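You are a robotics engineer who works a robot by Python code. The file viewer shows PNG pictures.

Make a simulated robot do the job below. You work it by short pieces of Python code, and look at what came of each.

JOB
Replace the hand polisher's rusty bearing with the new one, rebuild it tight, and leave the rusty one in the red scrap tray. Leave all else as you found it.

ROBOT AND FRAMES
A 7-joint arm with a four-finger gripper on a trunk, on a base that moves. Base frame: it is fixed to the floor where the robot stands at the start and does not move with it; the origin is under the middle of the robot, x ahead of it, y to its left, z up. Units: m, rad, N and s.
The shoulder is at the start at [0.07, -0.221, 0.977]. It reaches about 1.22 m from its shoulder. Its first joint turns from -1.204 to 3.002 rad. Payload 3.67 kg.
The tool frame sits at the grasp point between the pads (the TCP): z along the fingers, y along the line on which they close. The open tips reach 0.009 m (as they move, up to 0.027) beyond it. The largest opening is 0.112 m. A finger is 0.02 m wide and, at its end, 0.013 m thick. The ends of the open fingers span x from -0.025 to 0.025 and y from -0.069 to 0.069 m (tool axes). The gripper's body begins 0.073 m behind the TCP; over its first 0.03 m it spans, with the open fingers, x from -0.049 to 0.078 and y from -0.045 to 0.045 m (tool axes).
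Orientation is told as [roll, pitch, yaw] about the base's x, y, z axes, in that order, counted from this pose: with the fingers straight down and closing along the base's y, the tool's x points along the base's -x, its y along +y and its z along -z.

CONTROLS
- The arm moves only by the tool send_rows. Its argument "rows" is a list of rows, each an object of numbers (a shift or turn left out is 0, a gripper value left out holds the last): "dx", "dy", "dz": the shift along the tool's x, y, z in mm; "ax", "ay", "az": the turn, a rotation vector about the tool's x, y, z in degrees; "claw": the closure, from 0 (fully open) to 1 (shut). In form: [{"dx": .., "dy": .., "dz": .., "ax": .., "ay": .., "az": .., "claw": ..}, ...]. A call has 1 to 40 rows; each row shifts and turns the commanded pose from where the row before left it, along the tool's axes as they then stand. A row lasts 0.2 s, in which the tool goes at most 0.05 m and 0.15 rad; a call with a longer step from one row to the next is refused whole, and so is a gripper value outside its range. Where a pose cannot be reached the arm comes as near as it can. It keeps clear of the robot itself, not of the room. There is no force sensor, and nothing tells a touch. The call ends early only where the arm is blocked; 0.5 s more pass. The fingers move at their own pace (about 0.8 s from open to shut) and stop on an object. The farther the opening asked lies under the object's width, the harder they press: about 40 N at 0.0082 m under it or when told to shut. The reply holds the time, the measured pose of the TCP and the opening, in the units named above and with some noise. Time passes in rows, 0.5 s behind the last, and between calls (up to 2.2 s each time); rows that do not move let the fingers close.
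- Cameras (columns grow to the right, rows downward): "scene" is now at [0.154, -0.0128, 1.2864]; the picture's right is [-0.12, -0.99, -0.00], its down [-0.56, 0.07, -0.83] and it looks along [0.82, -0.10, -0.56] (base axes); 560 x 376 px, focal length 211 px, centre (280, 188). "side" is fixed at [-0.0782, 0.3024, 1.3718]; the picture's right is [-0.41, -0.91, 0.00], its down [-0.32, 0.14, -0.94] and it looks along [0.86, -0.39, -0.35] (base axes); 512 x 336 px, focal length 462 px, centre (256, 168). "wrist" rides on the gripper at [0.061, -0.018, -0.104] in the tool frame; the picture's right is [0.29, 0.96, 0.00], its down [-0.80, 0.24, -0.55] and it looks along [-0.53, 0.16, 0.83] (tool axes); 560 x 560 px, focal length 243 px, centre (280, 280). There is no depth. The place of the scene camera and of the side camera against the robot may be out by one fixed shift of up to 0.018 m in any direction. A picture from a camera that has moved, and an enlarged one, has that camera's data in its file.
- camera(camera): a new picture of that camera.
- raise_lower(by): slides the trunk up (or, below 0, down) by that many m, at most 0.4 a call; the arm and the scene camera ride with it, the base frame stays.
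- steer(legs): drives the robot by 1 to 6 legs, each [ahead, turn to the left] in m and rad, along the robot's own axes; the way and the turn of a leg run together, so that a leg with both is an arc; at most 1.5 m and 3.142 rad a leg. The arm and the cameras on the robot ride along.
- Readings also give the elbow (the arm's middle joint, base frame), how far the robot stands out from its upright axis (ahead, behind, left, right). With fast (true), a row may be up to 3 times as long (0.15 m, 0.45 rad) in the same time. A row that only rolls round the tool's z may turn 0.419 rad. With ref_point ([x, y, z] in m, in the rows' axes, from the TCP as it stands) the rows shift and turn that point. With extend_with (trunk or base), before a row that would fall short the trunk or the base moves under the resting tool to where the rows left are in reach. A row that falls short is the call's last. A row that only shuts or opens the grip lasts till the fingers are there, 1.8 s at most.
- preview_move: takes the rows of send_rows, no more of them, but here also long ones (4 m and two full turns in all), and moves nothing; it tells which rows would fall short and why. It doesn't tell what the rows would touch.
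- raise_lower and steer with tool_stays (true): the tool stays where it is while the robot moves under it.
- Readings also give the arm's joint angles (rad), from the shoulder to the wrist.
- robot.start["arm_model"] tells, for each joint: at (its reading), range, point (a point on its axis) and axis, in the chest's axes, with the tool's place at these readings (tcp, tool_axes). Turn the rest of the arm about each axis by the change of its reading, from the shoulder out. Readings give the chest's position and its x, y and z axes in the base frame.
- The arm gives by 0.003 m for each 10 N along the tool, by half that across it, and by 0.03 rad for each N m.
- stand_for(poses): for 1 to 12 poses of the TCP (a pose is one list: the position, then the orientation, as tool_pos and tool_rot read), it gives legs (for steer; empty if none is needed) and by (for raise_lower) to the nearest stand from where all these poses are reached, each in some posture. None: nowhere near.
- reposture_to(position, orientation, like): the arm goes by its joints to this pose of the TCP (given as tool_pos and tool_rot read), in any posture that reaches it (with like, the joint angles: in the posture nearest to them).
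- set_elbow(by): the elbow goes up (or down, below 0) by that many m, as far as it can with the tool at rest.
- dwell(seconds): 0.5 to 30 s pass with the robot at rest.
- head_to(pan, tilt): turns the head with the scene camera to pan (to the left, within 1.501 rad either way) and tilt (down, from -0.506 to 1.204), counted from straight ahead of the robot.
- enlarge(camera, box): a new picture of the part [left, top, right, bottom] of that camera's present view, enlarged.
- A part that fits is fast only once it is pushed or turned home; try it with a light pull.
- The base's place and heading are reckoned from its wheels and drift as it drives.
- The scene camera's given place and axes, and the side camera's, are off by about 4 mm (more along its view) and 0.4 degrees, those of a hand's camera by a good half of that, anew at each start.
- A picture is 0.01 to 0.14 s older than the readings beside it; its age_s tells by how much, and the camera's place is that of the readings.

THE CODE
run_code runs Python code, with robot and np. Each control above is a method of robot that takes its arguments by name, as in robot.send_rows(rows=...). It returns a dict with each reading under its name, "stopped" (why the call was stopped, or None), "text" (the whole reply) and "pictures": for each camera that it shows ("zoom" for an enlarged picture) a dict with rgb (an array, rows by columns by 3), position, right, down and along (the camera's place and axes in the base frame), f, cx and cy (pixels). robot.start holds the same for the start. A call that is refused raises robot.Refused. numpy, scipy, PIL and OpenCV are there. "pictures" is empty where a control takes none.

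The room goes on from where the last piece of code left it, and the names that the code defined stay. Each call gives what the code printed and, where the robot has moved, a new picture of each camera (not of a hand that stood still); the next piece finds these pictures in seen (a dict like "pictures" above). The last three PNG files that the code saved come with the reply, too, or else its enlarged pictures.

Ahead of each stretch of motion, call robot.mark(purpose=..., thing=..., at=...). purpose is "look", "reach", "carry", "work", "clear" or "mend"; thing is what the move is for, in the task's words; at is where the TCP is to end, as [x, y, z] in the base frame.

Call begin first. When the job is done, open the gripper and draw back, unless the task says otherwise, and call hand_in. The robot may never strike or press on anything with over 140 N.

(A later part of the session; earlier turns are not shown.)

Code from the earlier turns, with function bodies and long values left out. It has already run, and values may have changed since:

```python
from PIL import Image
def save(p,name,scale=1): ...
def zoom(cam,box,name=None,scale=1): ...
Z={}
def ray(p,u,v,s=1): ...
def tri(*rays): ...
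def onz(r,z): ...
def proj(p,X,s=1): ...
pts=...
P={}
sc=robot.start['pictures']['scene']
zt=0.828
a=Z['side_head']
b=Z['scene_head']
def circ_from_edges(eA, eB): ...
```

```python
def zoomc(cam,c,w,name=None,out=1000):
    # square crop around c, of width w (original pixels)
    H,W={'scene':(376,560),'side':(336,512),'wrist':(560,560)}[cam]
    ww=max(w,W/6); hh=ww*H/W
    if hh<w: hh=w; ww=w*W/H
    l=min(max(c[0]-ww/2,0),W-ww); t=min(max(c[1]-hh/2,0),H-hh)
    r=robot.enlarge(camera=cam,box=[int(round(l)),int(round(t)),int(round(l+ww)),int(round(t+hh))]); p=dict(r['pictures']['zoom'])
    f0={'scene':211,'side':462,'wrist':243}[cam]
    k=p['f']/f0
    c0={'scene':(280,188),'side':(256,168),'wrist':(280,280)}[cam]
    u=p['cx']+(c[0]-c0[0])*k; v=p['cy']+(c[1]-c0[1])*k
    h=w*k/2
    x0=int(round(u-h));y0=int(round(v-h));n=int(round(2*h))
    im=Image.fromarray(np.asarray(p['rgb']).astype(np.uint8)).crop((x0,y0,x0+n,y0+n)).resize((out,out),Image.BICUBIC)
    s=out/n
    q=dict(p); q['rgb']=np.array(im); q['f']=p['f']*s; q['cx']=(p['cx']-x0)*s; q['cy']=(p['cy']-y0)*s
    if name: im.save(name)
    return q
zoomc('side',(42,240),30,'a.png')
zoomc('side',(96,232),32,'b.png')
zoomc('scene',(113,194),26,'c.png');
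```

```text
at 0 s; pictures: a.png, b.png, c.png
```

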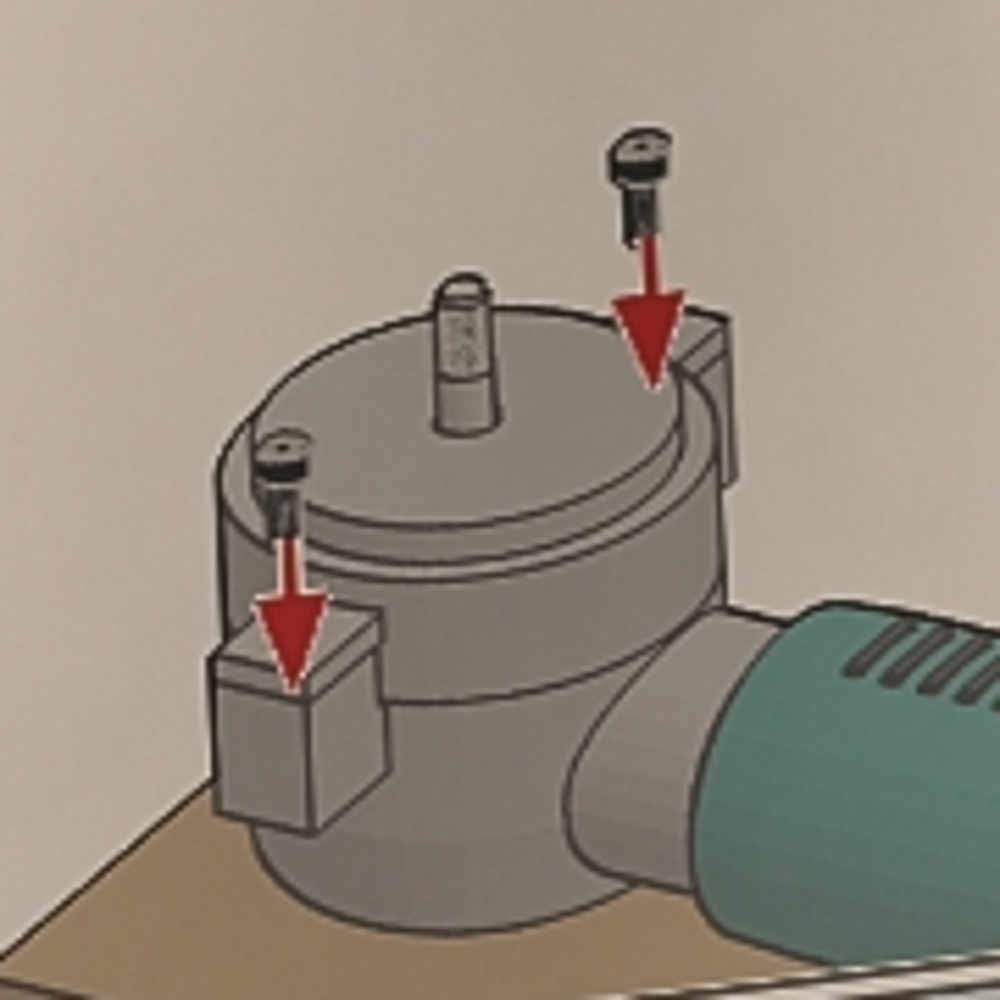

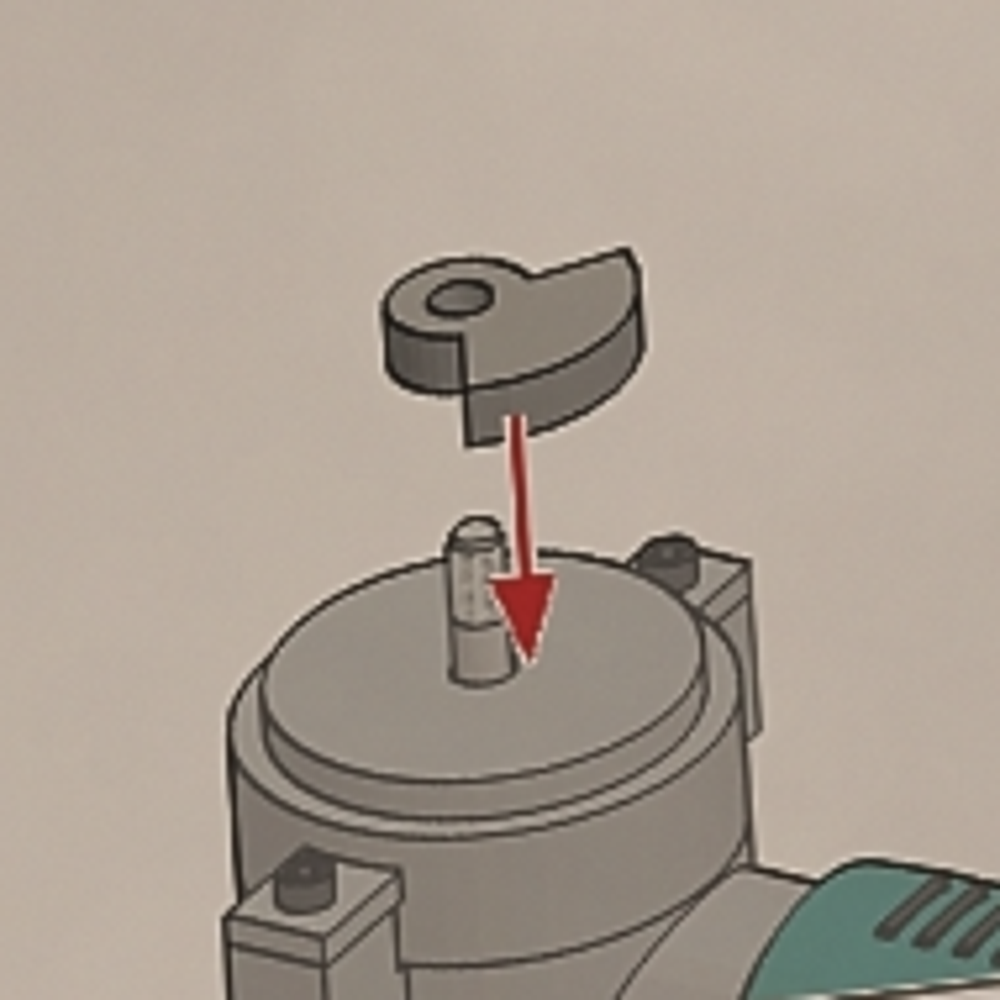

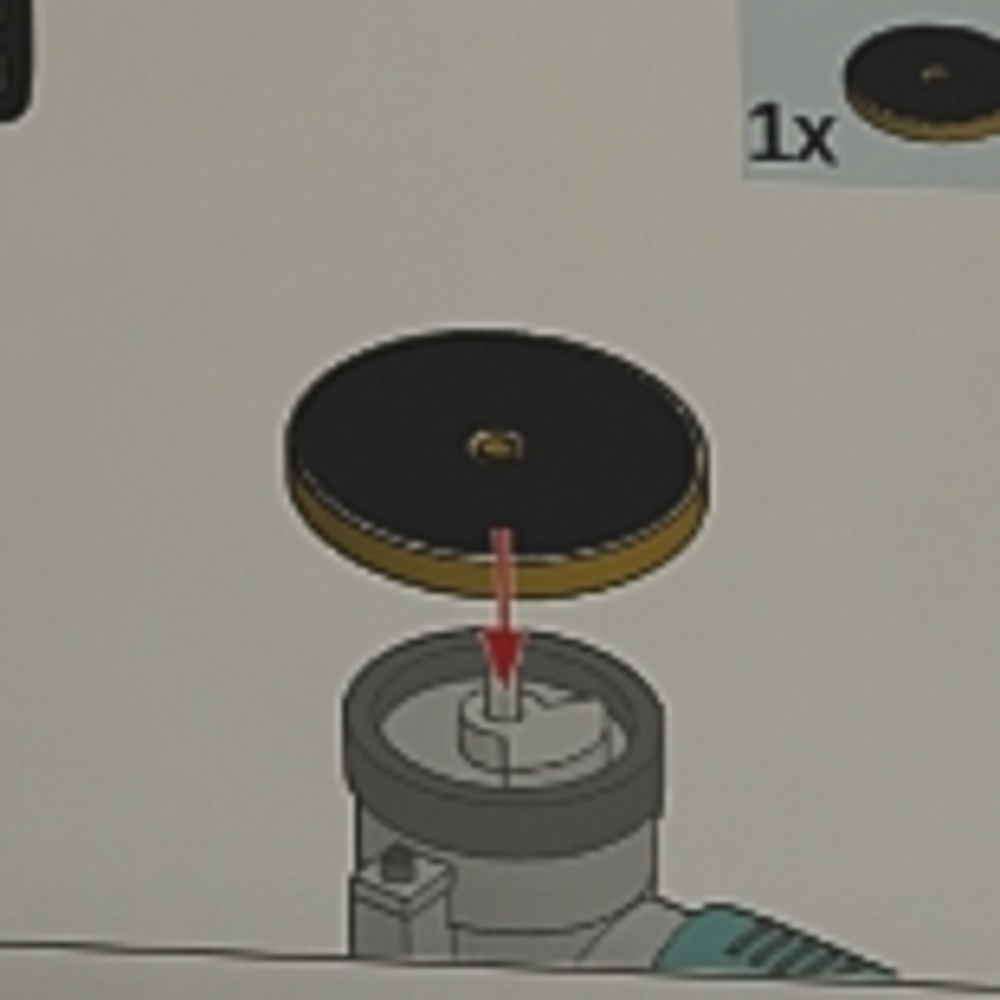

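```python
r=robot.camera(camera='wrist'); print(r.keys()); print(r['text'])
print({k:v for k,v in r['pictures']['wrist'].items() if k!='rgb'})
for i in range(3):
    r=robot.camera(camera='wrist'); print(r['pictures']['wrist']['position'],r['pictures']['wrist']['along'])
r=robot.preview_move(rows=[{'dz':10}]); print(r)
import os; print(os.getcwd())
W0=robot.start['pictures']['wrist']
save(W0,'a.png',2)
Z['g_side']=zoomc('side',(110,160),160,'b.png')
Z['g_scene']=zoomc('scene',(70,120),140,'c.png')
```

```text
dict_keys(['stopped', 'text', 'taken', 'pictures'])
taken
{'position': array([0.4128, 0.2362, 1.2382]), 'right': array([-0.287 ,  0.9579,  0.0005]), 'down': array([0.7971, 0.2386, 0.5547]), 'along': array([ 0.5312,  0.1596, -0.8321]), 'f': 242.8, 'cx': 280.0, 'cy': 280.0, 'age_s': 0.031}
[0.4128 0.2362 1.2382] [ 0.5312  0.1596 -0.8321]
[0.4128 0.2362 1.2382] [ 0.5312  0.1596 -0.8321]
[0.4128 0.2362 1.2382] [ 0.5312  0.1596 -0.8321]
{'stopped': None, 'text': 'every row is in reach', 'every row is in reach': '', 'pictures': {}}
/workdir/runs/start0
at 0 s; pictures: scene, wrist, side, a.png, b.png, c.png
```

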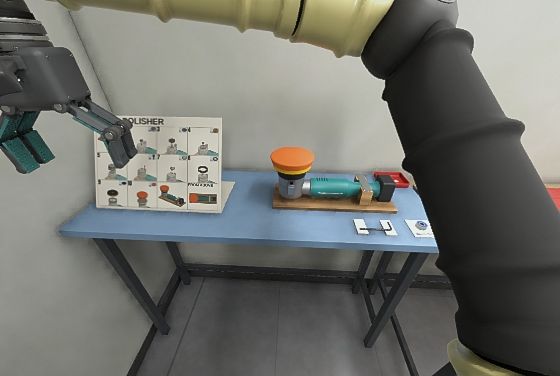

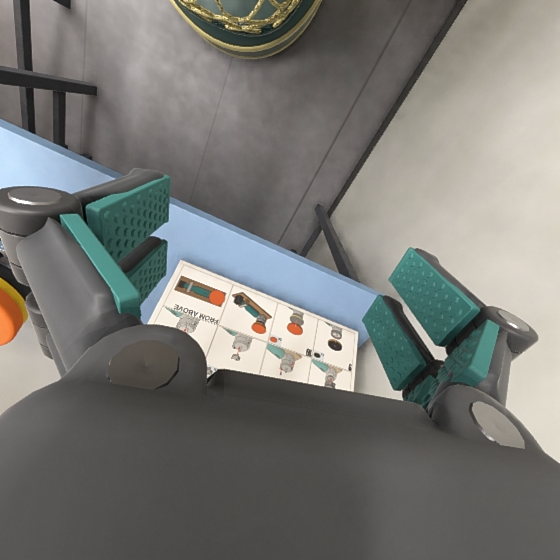

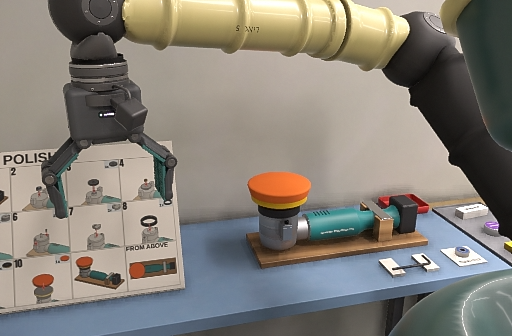

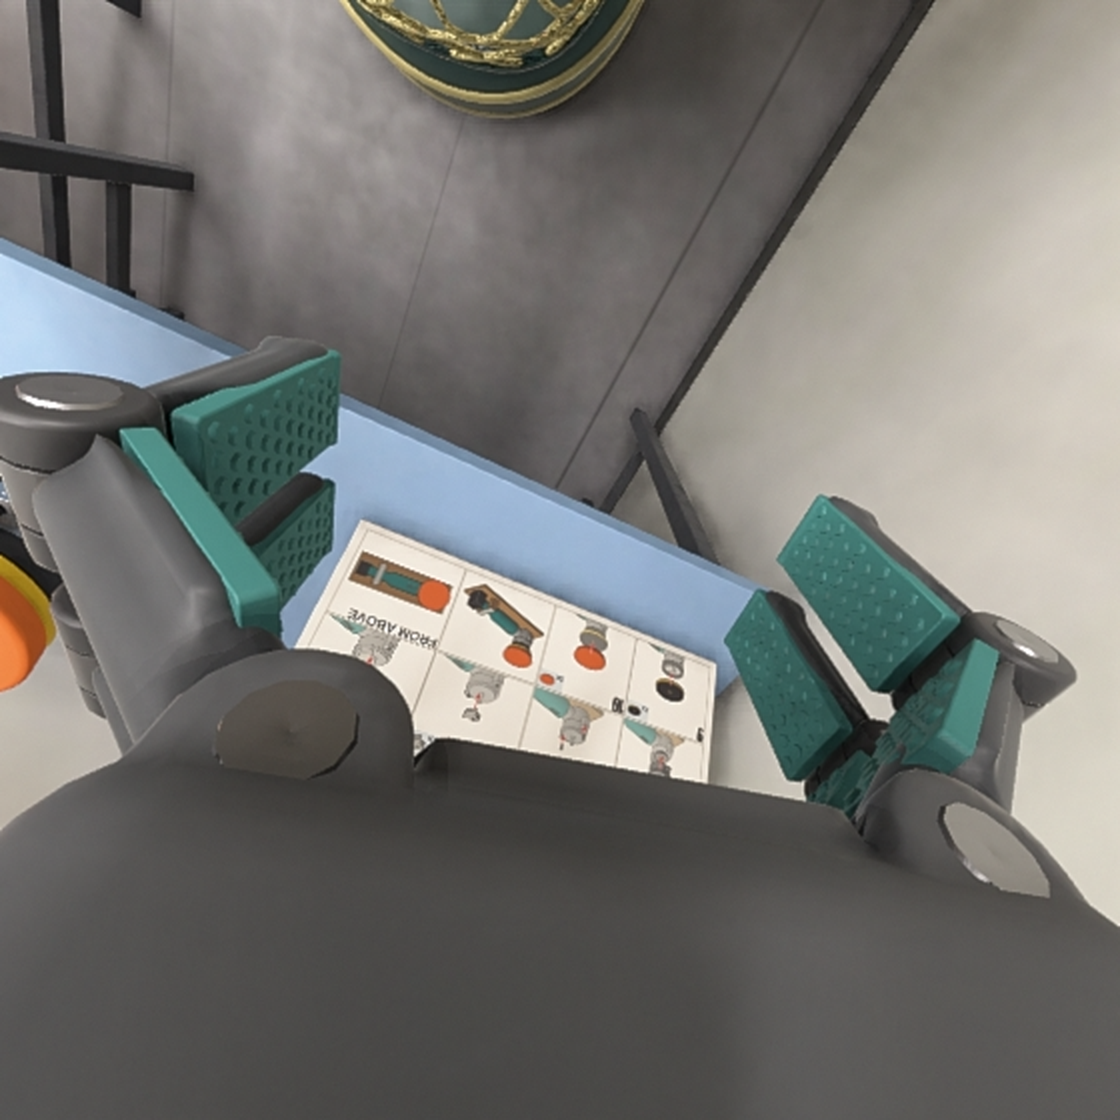

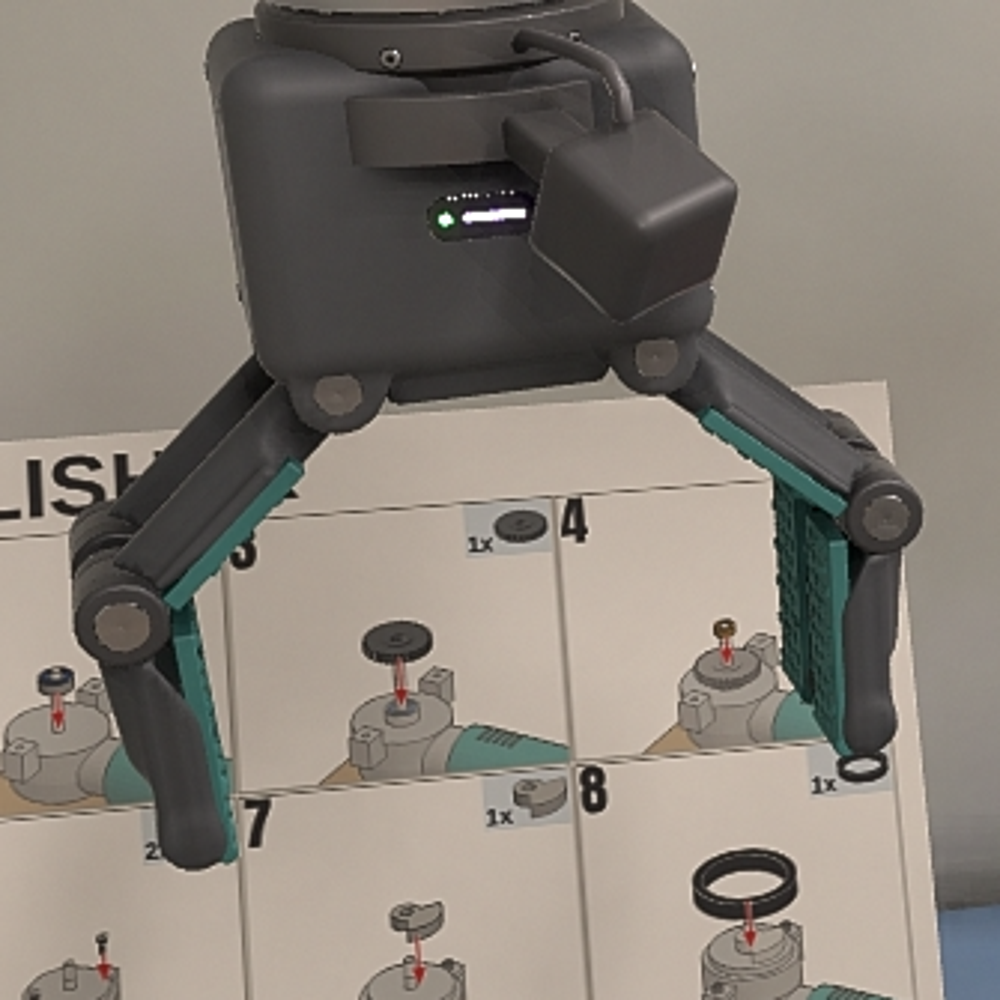

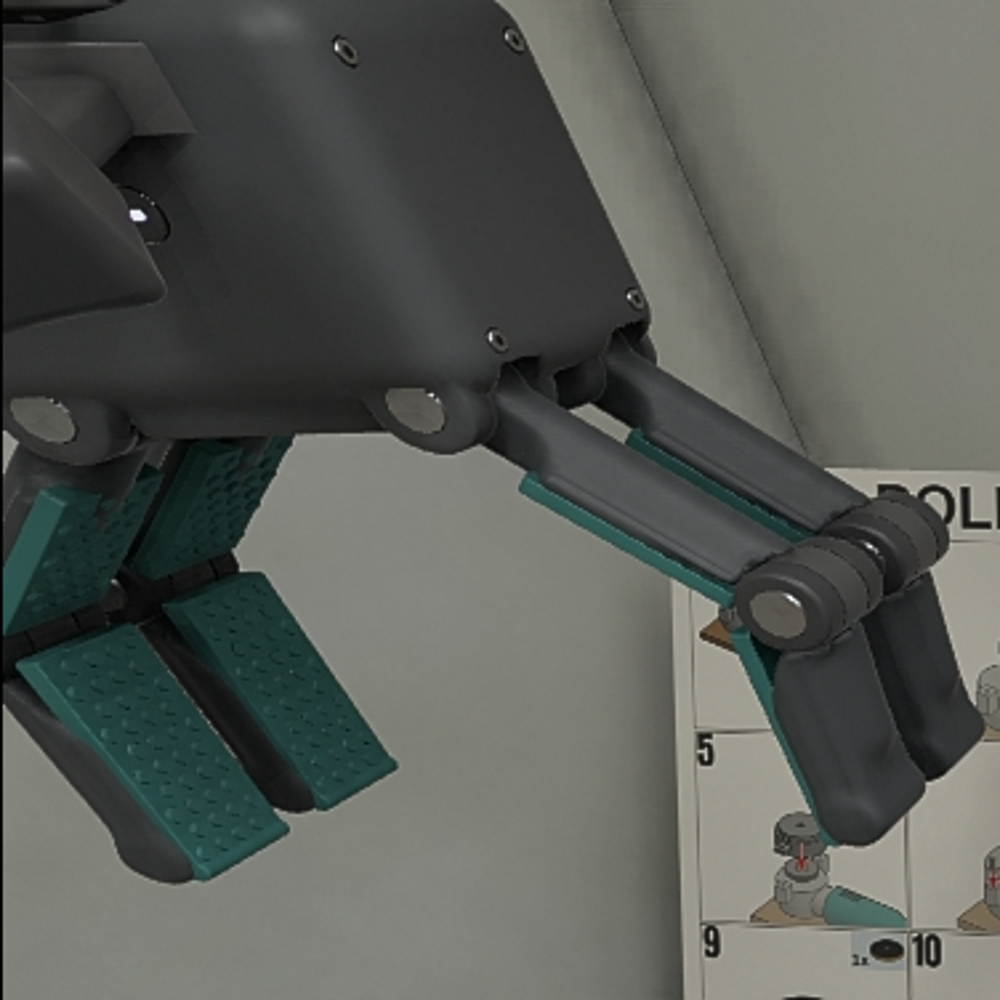

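```python
from scipy.spatial.transform import Rotation as Rot
R0=np.diag([-1.,1,-1])
def rpy2R(rpy): return Rot.from_euler('xyz',rpy).as_matrix()@R0
def R2rpy(R): return Rot.from_matrix(R@R0.T).as_euler('xyz')
st=robot.start
Tp=np.array(st['tool_pos']);TR=rpy2R(st['tool_rot'])
print(Tp,TR)
a=Z['g_side'];b=Z['g_scene']
for k,(u,v,w) in {'baseL':((338,396),(42,420),(995,850)),'baseR':((657,358),(415,410),(288,733)),'knR':((886,516),(777,613),(68,392)),'tipL':((232,860),(203,880),(826,497))}.items():
    X,e=tri(ray(a,*u),ray(b,*v)); print(k,X,'tool',TR.T@(X-Tp),np.round(e,4), 'wrist px',proj(W0,X,2),w)
print(TR.T@(W0['position']-Tp), TR.T@W0['right'],TR.T@W0['down'],TR.T@W0['along'])
print(st['pictures']['wrist']['position'],st['pictures']['wrist']['along'])
for c in ('scene','side'):
    print({k:v for k,v in st['pictures'][c].items() if k!='rgb'})
```

```text
[0.474  0.2539 1.1323] [[-1.    -0.001  0.002]
 [-0.001  1.     0.001]
 [-0.002  0.001 -1.   ]]
baseL [0.4465 0.2746 1.2227] tool [ 0.0273  0.0209 -0.0904] [0.0021 0.0021] wrist px [916.9874 920.8307] (995, 850)
baseR [0.4465 0.2189 1.2228] tool [ 0.0274 -0.0349 -0.0906] [0.002 0.002] wrist px [104.1688 806.8526] (288, 733)
knR [0.447  0.1784 1.1857] tool [ 0.027  -0.0754 -0.0536] [0.0019 0.0019] wrist px [-42.2875 415.5561] (68, 392)
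tipL [0.448  0.3037 1.1369] tool [ 0.0259  0.0498 -0.0046] [0.0021 0.0021] wrist px [792.6192 508.6523] (826, 497)
[ 0.061  -0.0175 -0.106 ] [ 0.286   0.9582 -0.0001] [-0.7984  0.2384 -0.5529] [-0.5297  0.1582  0.8333]
[0.4128 0.2362 1.2382] [ 0.5312  0.1596 -0.8321]
{'position': array([ 0.154 , -0.0128,  1.2864]), 'right': array([-0.1208, -0.9927, -0.0001]), 'down': array([-0.5563,  0.0678, -0.8282]), 'along': array([ 0.8221, -0.1   , -0.5605]), 'f': 211.3, 'cx': 280.0, 'cy': 188.0, 'age_s': 0.038}
{'position': array([-0.0782,  0.3024,  1.3718]), 'right': array([-0.4115, -0.9114,  0.    ]), 'down': array([-0.3156,  0.1425, -0.9381]), 'along': array([ 0.8551, -0.386 , -0.3462]), 'f': 461.6, 'cx': 256.0, 'cy': 168.0, 'age_s': 0.034}
at 0 s; pictures: none, as the robot has not moved
```

```python
lib=r'''
import numpy as np
from scipy.spatial.transform import Rotation as Rot, Slerp
D=np.pi/180
R0=np.diag([-1.,1,-1])
def Rz(a): return Rot.from_euler('z',a).as_matrix()
def Ry(a): return Rot.from_euler('y',a).as_matrix()
def Rx(a): return Rot.from_euler('x',a).as_matrix()
def ori(yaw,tilt=0,roll=0):
    "degrees; tilt 90 = fingers point horizontally along heading yaw; roll about tool z"
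    return Rz(yaw*D)@Ry(-tilt*D)@R0@Rz(roll*D)
def rv(R): return Rot.from_matrix(R).as_rotvec()
def V(*a): return np.array(a,float)
class S: pass
def wp(p=None,R=None,claw=None,v=40,w=7.5): return dict(p=None if p is None else np.array(p,float),R=R,claw=claw,v=v,w=w)
def build(wps,smooth=1.5,p0=None,R0_=None,c0=None):
    p=S.p.copy() if p0 is None else p0; R=S.R.copy() if R0_ is None else R0_; c=S.c if c0 is None else c0
    T=[0.];Ps=[p];Rs=[R];Cs=[c]
    for w in wps:
        p2=p if w['p'] is None else w['p']; R2=R if w['R'] is None else w['R']; c2=c if w['claw'] is None else w['claw']
        r=rv(R.T@R2); 
        pure=np.linalg.norm(r[:2])<1e-3 and np.linalg.norm(p2-p)<1e-4
        wl=w['w'] if pure else min(w['w'],8.2)
        dt=max(np.linalg.norm(p2-p)*1000/w['v'],np.linalg.norm(r)/D/wl,abs(c2-c)/0.25,1e-3)
        T.append(T[-1]+dt);Ps.append(p2);Rs.append(R2);Cs.append(c2);p,R,c=p2,R2,c2
    T=np.array(T);Ps=np.array(Ps)
    n=int(np.ceil(T[-1]+smooth-1e-6)); n=max(n,1)
    k=(T[-1]+smooth)/n
    sl=Slerp(T,Rot.from_matrix(np.array(Rs)))
    out=[]
    for i in range(1,n+1):
        ts=np.clip(i*k-np.linspace(0,smooth,15),0,T[-1])
        pp=np.array([np.interp(ts,T,Ps[:,j]).mean() for j in range(3)])
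        out.append((pp,sl(ts).mean().as_matrix(),float(np.interp(ts,T,Cs).mean())))
    out[-1]=(Ps[-1],Rs[-1],Cs[-1])
    return out
def torows(path,p=None,R=None):
    p=S.p.copy() if p is None else p;R=S.R.copy() if R is None else R;rows=[]
    for p2,R2,c in path:
        d=R.T@(p2-p)*1000;a=rv(R.T@R2)/D
        row=dict(dx=d[0],dy=d[1],dz=d[2],ax=a[0],ay=a[1],az=a[2])
        row={k:float(v) for k,v in row.items() if abs(v)>1e-6}; row['claw']=float(np.clip(c,0,1))
        rows.append(row);p,R=p2,R2
    return rows
def prev(wps,smooth=1.5):
    rows=torows(build(wps,smooth))
    if len(rows)>40:
        path=build(wps,smooth); k=int(np.ceil(len(path)/39)); path=path[k-1::k]+[path[-1]]; rows=torows(path)
    return len(rows),robot.preview_move(rows=rows)['text']
def campose(pic): return np.array(pic['position'],float),Rot.from_matrix(np.array([pic['right'],pic['down'],pic['along']]).T).as_matrix()
def tcp_from_cam(pic):
    cp,cR=campose(pic); R=cR@S.cR.T; return cp-R@S.cp,R
def note_reading(r):
    S.last=r; S.q=np.array(r['joint angles']); S.open=r['opening']
    pic=r['pictures'].get('wrist') or robot.camera(camera='wrist')['pictures']['wrist']
    S.log.append((np.array(r['tool_pos']),np.array(r['tool_rot']),campose(pic),S.q,np.array(r['chest position']),S.p.copy(),S.R.copy()))
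    S.mp,S.mR=tcp_from_cam(pic)
def report():
    r=S.last
    print('t %.1f'%r['time_s'],'stopped',r['stopped'],'| meas',S.mp,'rpy',np.round(R2rpy(S.mR)/D,2),'| meas-cmd mm',np.round((S.mp-S.p)*1000,2),'deg',np.round(rv(S.mR@S.R.T)/D,2),'| open',S.open,'\n   q',S.q,'elbow',r['elbow'],'chest z',r['chest position'][2],'base',r['robot x, y, heading'])
def send(path,quiet=False,**kw):
    while path:
        part,path=path[:40],path[40:]
        r=robot.send_rows(rows=torows(part),**kw)
        S.p,S.R,S.c=part[-1][0].copy(),part[-1][1].copy(),part[-1][2]
        note_reading(r)
        if r['stopped']:
            print('STOPPED:',r['text']); report(); return False
    if not quiet: report()
    return True
def go(wps,smooth=1.5,quiet=False,**kw): return send(build(wps,smooth),quiet,**kw)
def grip(c,quiet=False):
    r=robot.send_rows(rows=[{'claw':float(c)}]); S.c=c; note_reading(r)
    if not quiet: report()
    return r['opening']
def sync():
    S.p,S.R=S.mp.copy(),S.mR.copy()
def mark(purpose,thing,at): robot.mark(purpose=purpose,thing=thing,at=[float(round(x,4)) for x in at])
AM=robot.start['arm_model']
def fk(q,chest=None):
    R=np.eye(3);t=np.zeros(3);pts=[]
    for i in range(7):
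        pt=np.array(AM['point'][i]);ax=np.array(AM['axis'][i]);ax=ax/np.linalg.norm(ax)
        pts.append(R@pt+t)
        Ri=Rot.from_rotvec(ax*(q[i]-AM['at'][i])).as_matrix()
        t=t+R@(pt-Ri@pt);R=R@Ri
    ch=V(0,0,0.978) if chest is None else np.array(chest)
    return R@np.array(AM['tcp'])+t+ch,R@Rot.from_matrix(np.array(AM['tool_axes']).T).as_matrix(),np.array(pts)+ch
'''
open('lib.py','w').write(lib); exec(lib)
S.log=[]
cp,cR=campose(W0)
Tp,TR,_=fk(AM['at'],st['chest position'])
print(Tp,R2rpy(TR))
S.cp=TR.T@(cp-Tp); S.cR=TR.T@cR; print(S.cp,S.cR.T)
S.mp,S.mR=tcp_from_cam(W0); sync(); S.c=0.0
H=V(0.745,-0.117,1.04)
for y in (-120,-150,-170,-190,-210,-240):
    print(y,prev([wp((S.p+H)/2,ori(y/2)),wp(H,ori(y))]))
for y in (90,120,150,170,190):
    print(y,prev([wp((S.p+H)/2,ori(y/2)),wp(H,ori(y))]))
```

```text
[0.4745 0.2538 1.1346] [ 0.0001 -0.0007 -0.0009]
[ 0.0616 -0.0176 -0.1036] [[ 0.2879  0.9577 -0.0006]
 [-0.7973  0.2393 -0.5541]
 [-0.5305  0.16    0.8325]]
-120 (18, 'every row is in reach')
-150 (22, 'every row is in reach')
-170 (25, 'every row is in reach')
-190 (27, 'every row is in reach')
-210 (30, 'every row is in reach')
-240 (34, 'every row is in reach')
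90 (14, 'would fall short: row 11, 12, 13, 14 (row 11: joint 6, 7 at its end (1 is at the shoulder); short by 0.031 m and 0.105 rad; another posture of the arm reaches the last pose; with extend_with the robot looks for a place from which the rows are in reach)')
120 (18, 'would fall short: row 12, 13, 14, 15, 16, 17, 18 (row 12: joint 6, 7 at its end (1 is at the shoulder); short by 0.027 m and 0.122 rad; another posture of the arm reaches the last pose; with extend_with the robot looks for a place from which the rows are in reach)')
150 (22, 'would fall short: row 12, 13, 14, 15, 16, 17, 18, 19, 20, 21, 22 (row 12: joint 6, 7 at its end (1 is at the shoulder); short by 0.01 m and 0.052 rad; another posture of the arm reaches the last pose; with extend_with the robot looks for a place from which the rows are in reach)')
170 (25, 'would fall short: row 13, 14, 15, 16, 17, 18, 19, 20, 21, 22, 23, 24, 25 (row 13: joint 6, 7 at its end (1 is at the shoulder); short by 0.02 m and 0.122 rad; another posture of the arm reaches the last pose; with extend_with the robot looks for a place from which the rows are in reach)')
190 (27, 'would fall short: row 13, 14, 15, 16, 17, 18, 19, 20, 21, 22, 23, 24, 25, 26, 27 (row 13: joint 6, 7 at its end (1 is at the shoulder); short by 0.02 m and 0.14 rad; another posture of the arm reaches the last pose; with extend_with the robot looks for a place from which the rows are in reach)')
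at 0 s; pictures: scene, wrist, side
```

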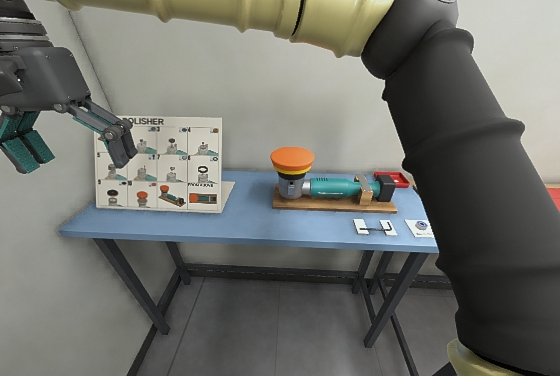

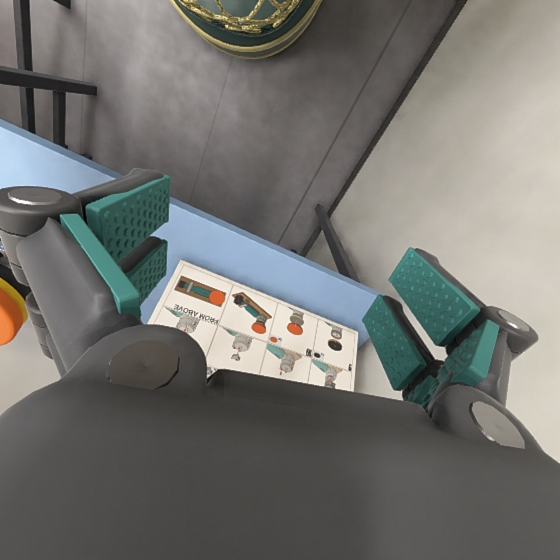

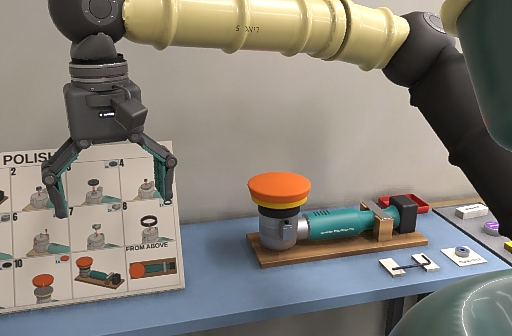

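```python
mark('reach','polisher pad and backing plate',V(0.745,-0.117,1.04))
M=V(0.63,0.04,1.12)
go([wp(M,ori(-100),0.1)])
PIC={}
PIC['w1']=robot.camera(camera='wrist')['pictures']['wrist']
save(PIC['w1'],'a.png',2)
```

```text
t 3.9 stopped None | meas [0.6271 0.0381 1.119 ] rpy [  -0.25   -0.2  -100.14] | meas-cmd mm [-2.88 -1.93 -1.01] deg [-0.15  0.28 -0.14] | open 0.1011 
   q [ 2.37   0.403  1.279  1.696  2.299  1.56  -0.216] elbow [0.4201, -0.3946, 1.3225] chest z 0.978 base [-0.0014, -0.0006, -0.003]
at 4 s; pictures: scene, wrist, side, a.png
```

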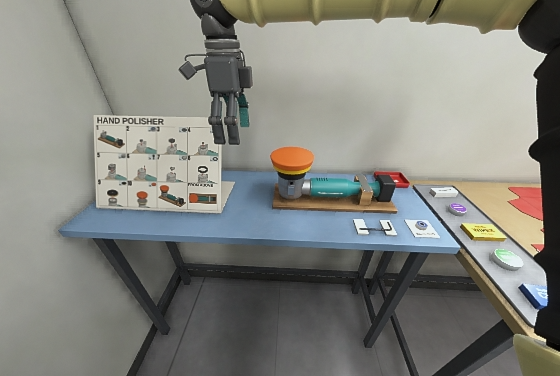

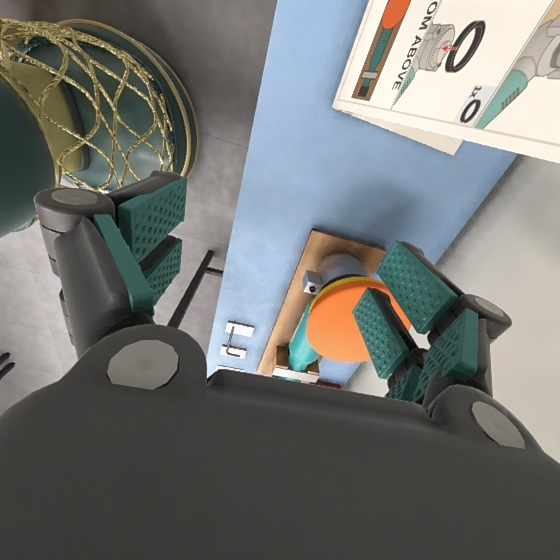

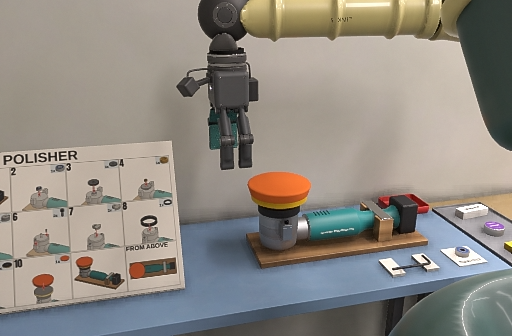

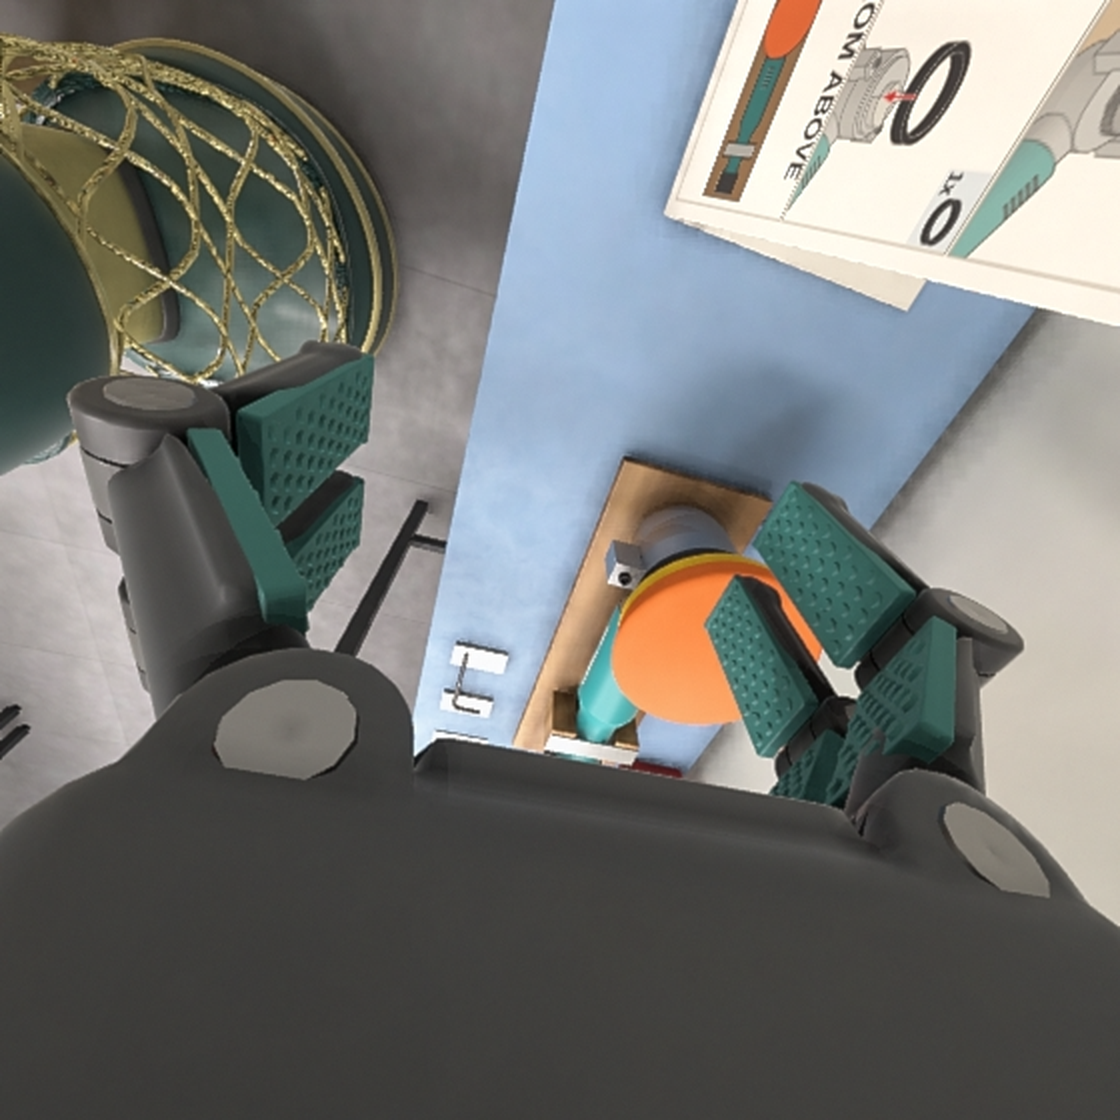

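```python
L=S.log[-1]; print('reading',L[0],np.round(L[1]/D,2),'cam',S.mp,'fk',fk(L[3],L[4])[0],np.round(R2rpy(fk(L[3],L[4])[1])/D,2))
PIC['w1a']=zoomc('wrist',(335,262),94,'a.png')
PIC['w1b']=zoomc('wrist',(245,335),60,'b.png')
PIC['s_sheet']=zoomc('scene',(160,163),140,'c.png')
```

```text
reading [0.6284 0.0395 1.1175] [  -0.23   -0.17 -100.21] cam [0.6271 0.0381 1.119 ] fk [0.6294 0.039  1.1195] [  -0.23   -0.16 -100.24]
at 4 s; pictures: a.png, b.png, c.png
```

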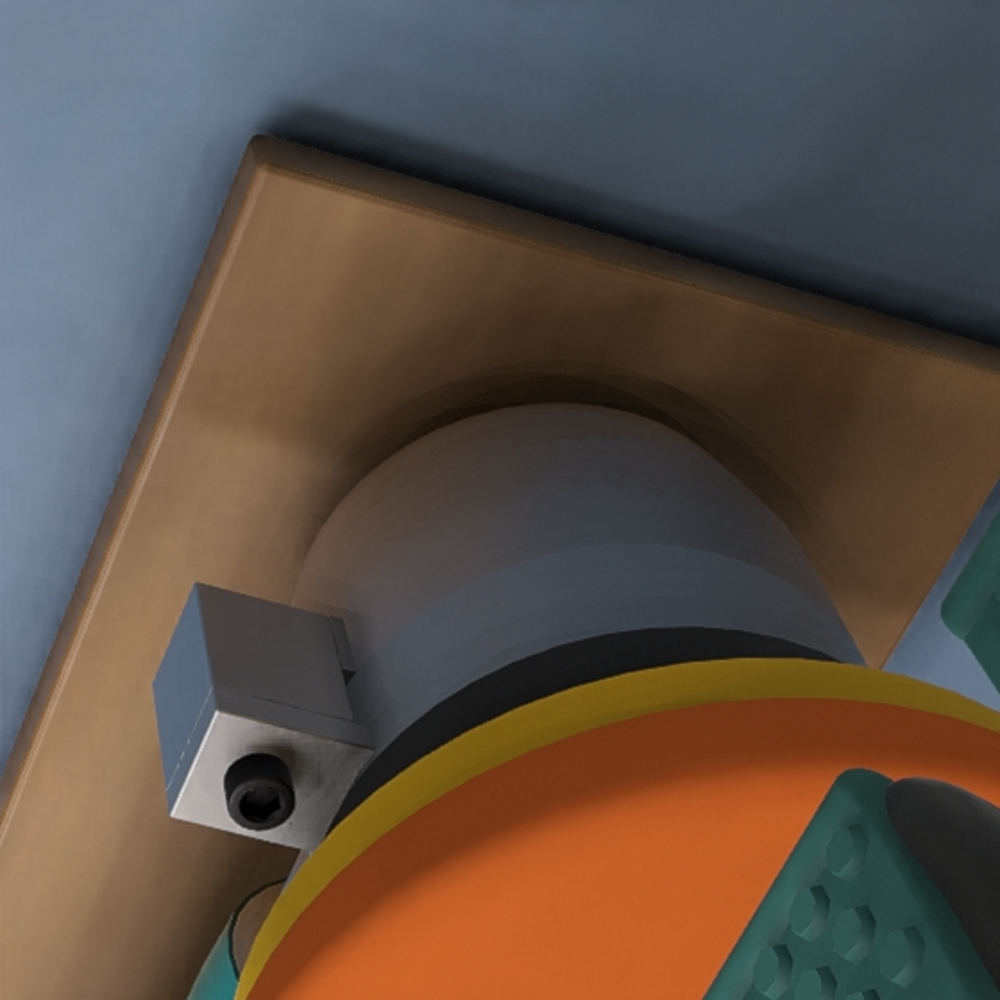

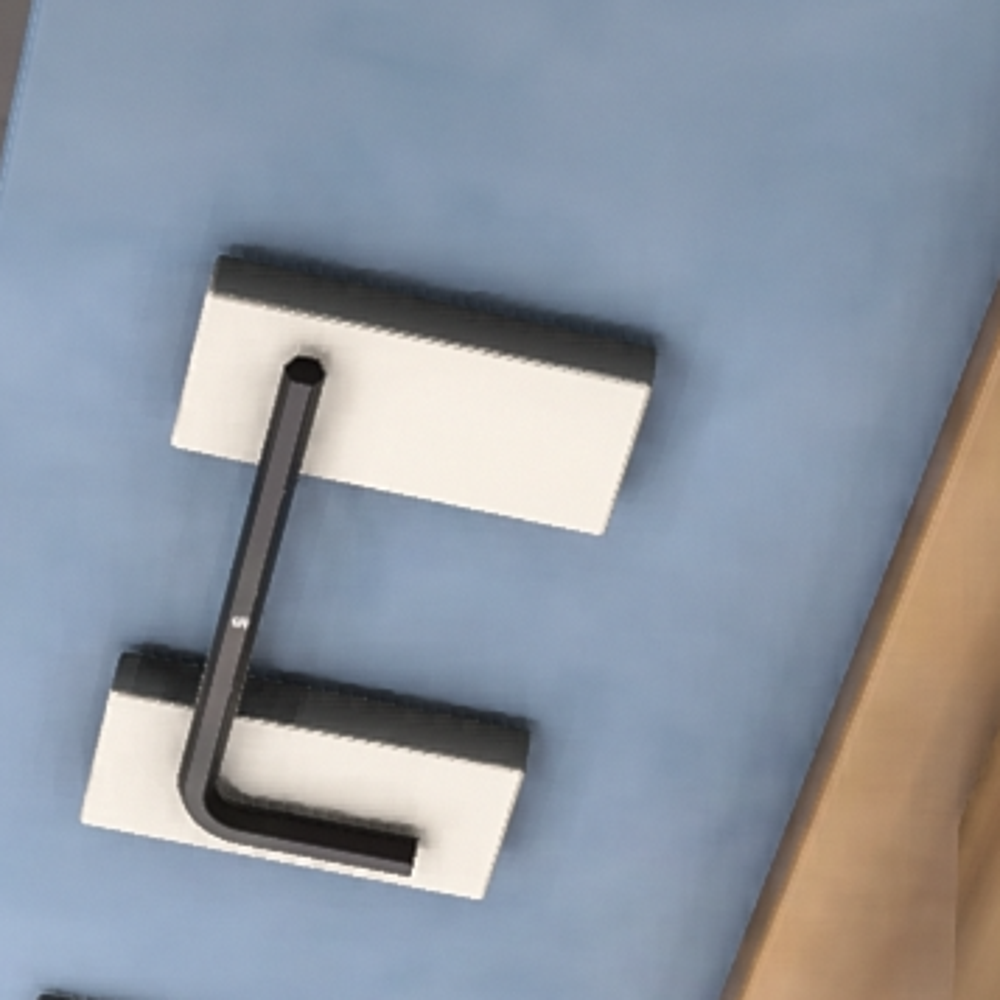

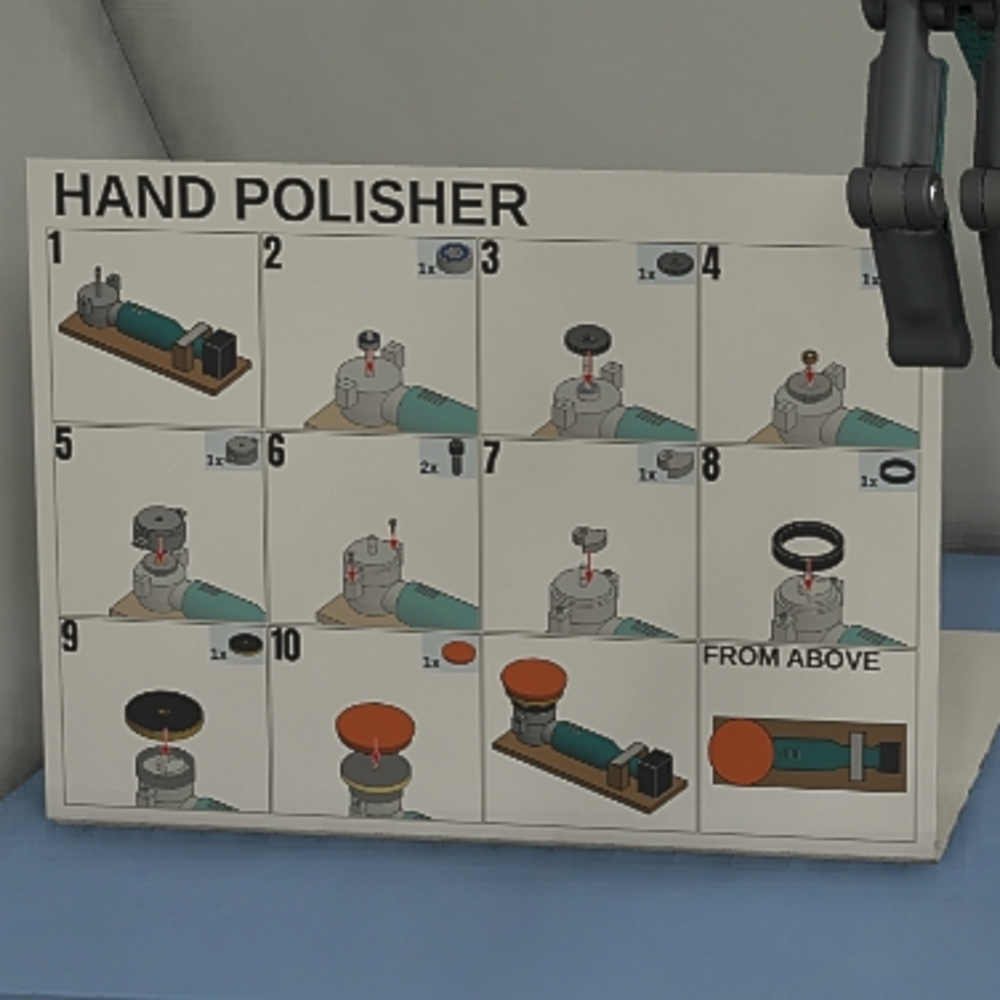

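```python
L=S.log[-1]; Rr=rpy2R(L[1]); print(Rr.T@(L[2][0]-L[0]), rv(Rr.T@L[2][1]@S.cR.T)/D)
lib2=r'''
from scipy.optimize import least_squares
OBS=[]   # (name, camtype, meta, u, v, sigma px)
def meta(p): return {k:(np.array(p[k],float) if k in('position','right','down','along') else p[k]) for k in ('position','right','down','along','f','cx','cy')}
def addobs(cam,p,d,s=1,sig=1.5):
    m=meta(p)
    for k,(u,v) in d.items(): OBS.append((k,cam,m,u/s,v/s,sig/s))
CAL={'wrist':np.zeros(6),'scene':np.zeros(6),'side':np.zeros(6)}
def corr(p,cam,cal=None):
    c=(cal or CAL)[cam]; cp,cR=campose(p)
    if cam=='wrist': cp=cp+cR@c[:3]
    else: cp=cp+c[:3]
    cR=cR@Rot.from_rotvec(c[3:]).as_matrix()
    q=dict(p); q['position']=cp;q['right']=cR[:,0];q['down']=cR[:,1];q['along']=cR[:,2]; q['cam']=cam
    return q
def bundle(verbose=True,extra=None):
    names=sorted({o[0] for o in OBS if sum(1 for x in OBS if x[0]==o[0])>1})
    obs=[o for o in OBS if o[0] in names]
    X0=[tri(*[ray(corr(o[2],o[1]),o[3],o[4]) for o in obs if o[0]==n])[0] for n in names]
    cams=['wrist','scene','side']
    x0=np.concatenate([CAL[c] for c in cams]+X0)
    keys={}
    for o in obs: keys.setdefault((id(o[2]),o[1]),[]).append(o)
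    def f(x):
        cal={c:x[6*i:6*i+6] for i,c in enumerate(cams)}
        X={n:x[18+3*i:21+3*i] for i,n in enumerate(names)}
        res=[]
        for (k,c),os in keys.items():
            q=corr(os[0][2],c,cal)
            for o in os:
                d=np.linalg.norm(X[o[0]]-q['position'])
                sg=np.hypot(o[5],(0.0004 if c=='wrist' else 0.0001)*q['f']/d)
                res+=list((proj(q,X[o[0]])-[o[3],o[4]])/sg)
        res+=list(cal['wrist'][:3]/0.002)+list(cal['wrist'][3:]/0.004)
        res+=list((cal['scene'][:3]-cal['side'][:3])/0.006)+list((cal['scene'][:3]+cal['side'][:3])/2/0.010)+list(cal['scene'][3:]/0.006)+list(cal['side'][3:]/0.006)
        if extra: res+=list(extra(X,cal))
        return np.array(res)
    s=least_squares(f,x0,x_scale=0.001,loss='soft_l1',f_scale=2)
    cov=np.linalg.pinv(s.jac.T@s.jac); sd=np.sqrt(np.diag(cov))
    for i,c in enumerate(cams):
        CAL[c]=s.x[6*i:6*i+6]
        if verbose: print(c,np.round(CAL[c][:3]*1000,1),np.round(CAL[c][3:]/D,2),'+-',np.round(sd[6*i:6*i+3]*1000,1))
    X={n:s.x[18+3*i:21+3*i] for i,n in enumerate(names)}
    if verbose:
        for i,n in enumerate(names): print('%-12s'%n,X[n],np.round(sd[18+3*i:21+3*i]*1000,1))
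        r=f(s.x); k=0
        for (kk,c),os in keys.items():
            for o in os:
                if np.abs(r[k:k+2]).max()>2.5: print('outlier',o[0],c,np.round(r[k:k+2],1))
                k+=2
        print('rms',np.sqrt(np.mean(r**2)))
    return X
'''
open('lib2.py','w').write(lib2); exec(lib2)
addobs('side',Z['side_head'],{'screwF':(506,375),'lugF bl':(484,507),'lugF br':(543,499),'earF fl':(486,409),'earF fr':(545,403),'board bl':(235,462),'board fl':(333,662)},2,2)
addobs('scene',Z['scene_head'],{'screwF':(468,455),'lugF bl':(431,588),'lugF br':(498,590),'earF fl':(434,490),'earF fr':(501,492),'board bl':(296,466),'board fl':(267,712)},2,2)
addobs('wrist',PIC['w1a'],{'screwF':(262,801),'lugF bl':(197,582),'lugF br':(153,684),'earF fl':(216,709),'earF fr':(171,817),'board fl':(263,166)},1,2)
addobs('side',Z['side_key'],{k:v[0] for k,v in pts.items()},2,2)
addobs('scene',Z['scene_key'],{k:v[1] for k,v in pts.items()},2,2)
addobs('wrist',PIC['w1b'],{'blkL fl':(210,291),'blkL fr':(171,444),'blkL bl':(652,384),'blkL br':(603,535),'blkR fl':(113,690),'blkR fr':(80,821),'blkR bl':(526,770),'blkR br':(483,899),'key long tip':(305,371),'key short tip':(414,857)},1,3)
X=bundle()
```

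```text
[ 0.06   -0.0187 -0.1051] [ 0.018  -0.0275 -0.0676]
wrist [-0.1  0.3 -0.1] [ 0.05 -0.    0.12] +- [2. 2. 2.]
scene [ 1.4  6.4 -6.1] [-0.32 -0.04 -0.2 ] +- [5.9 3.5 3.9]
side [ 0.7  6.6 -5.7] [ 0.12 -0.15 -0.02] +- [8.2 4.5 4.9]
bearing top  [ 0.5537 -0.474   0.8444] [4.8 8.8 6.6]
blkL bl      [ 0.6066 -0.2886  0.8355] [2.9 5.3 5.5]
blkL br      [ 0.6016 -0.3174  0.8356] [3.  5.7 5.5]
blkL fl      [ 0.5485 -0.2781  0.8356] [2.9 5.2 5.4]
blkL fr      [ 0.5433 -0.3068  0.8358] [2.9 5.5 5.4]
blkR bl      [ 0.5929 -0.367   0.8355] [3.  6.2 5.6]
blkR br      [ 0.5878 -0.3952  0.8361] [3.1 6.6 5.6]
blkR fl      [ 0.5346 -0.3554  0.836 ] [3.  6.1 5.5]
blkR fr      [ 0.5295 -0.3846  0.8362] [3.1 6.4 5.5]
board bl     [ 0.825  -0.0698  0.8407] [5.3 3.5 6.1]
board fl     [ 0.6916 -0.0472  0.8399] [2.9 3.1 5.6]
board fr bot [ 0.6205 -0.4405  0.8303] [5.1 8.3 6.8]
board fr top [ 0.6232 -0.4422  0.8407] [5.3 8.4 6.7]
card bl      [ 0.589  -0.4465  0.8316] [4.8 8.3 6.7]
card br      [ 0.579  -0.5164  0.8307] [ 5.5 10.   7.2]
card fl      [ 0.5203 -0.4336  0.8321] [4.2 7.8 6.3]
earF fl      [ 0.6851 -0.0958  0.9217] [2.7 3.4 4.7]
earF fr      [ 0.6819 -0.1148  0.9216] [2.7 3.6 4.7]
key long tip [ 0.5615 -0.2878  0.839 ] [2.9 5.3 5.4]
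key short tip [ 0.5779 -0.3827  0.8392] [3.1 6.4 5.5]
lugF bl      [ 0.6854 -0.0959  0.8871] [2.8 3.4 5.1]
lugF br      [ 0.6818 -0.115   0.8873] [2.8 3.6 5. ]
screwF       [ 0.6931 -0.1067  0.9276] [2.8 3.5 4.6]
rms 0.2694572205537502
at 4 s; pictures: none, as the robot has not moved
```

```python
Z['g1_side']=zoomc('side',(228,113),120,'a.png')
Z['g1_scene']=zoomc('scene',(224,98),100,'b.png')
Z['g1_w']=zoomc('wrist',(400,300),140,'c.png')
POSE={0:campose(W0),1:campose(PIC['w1'])}
```

```text
at 4 s; pictures: a.png, b.png, c.png
```

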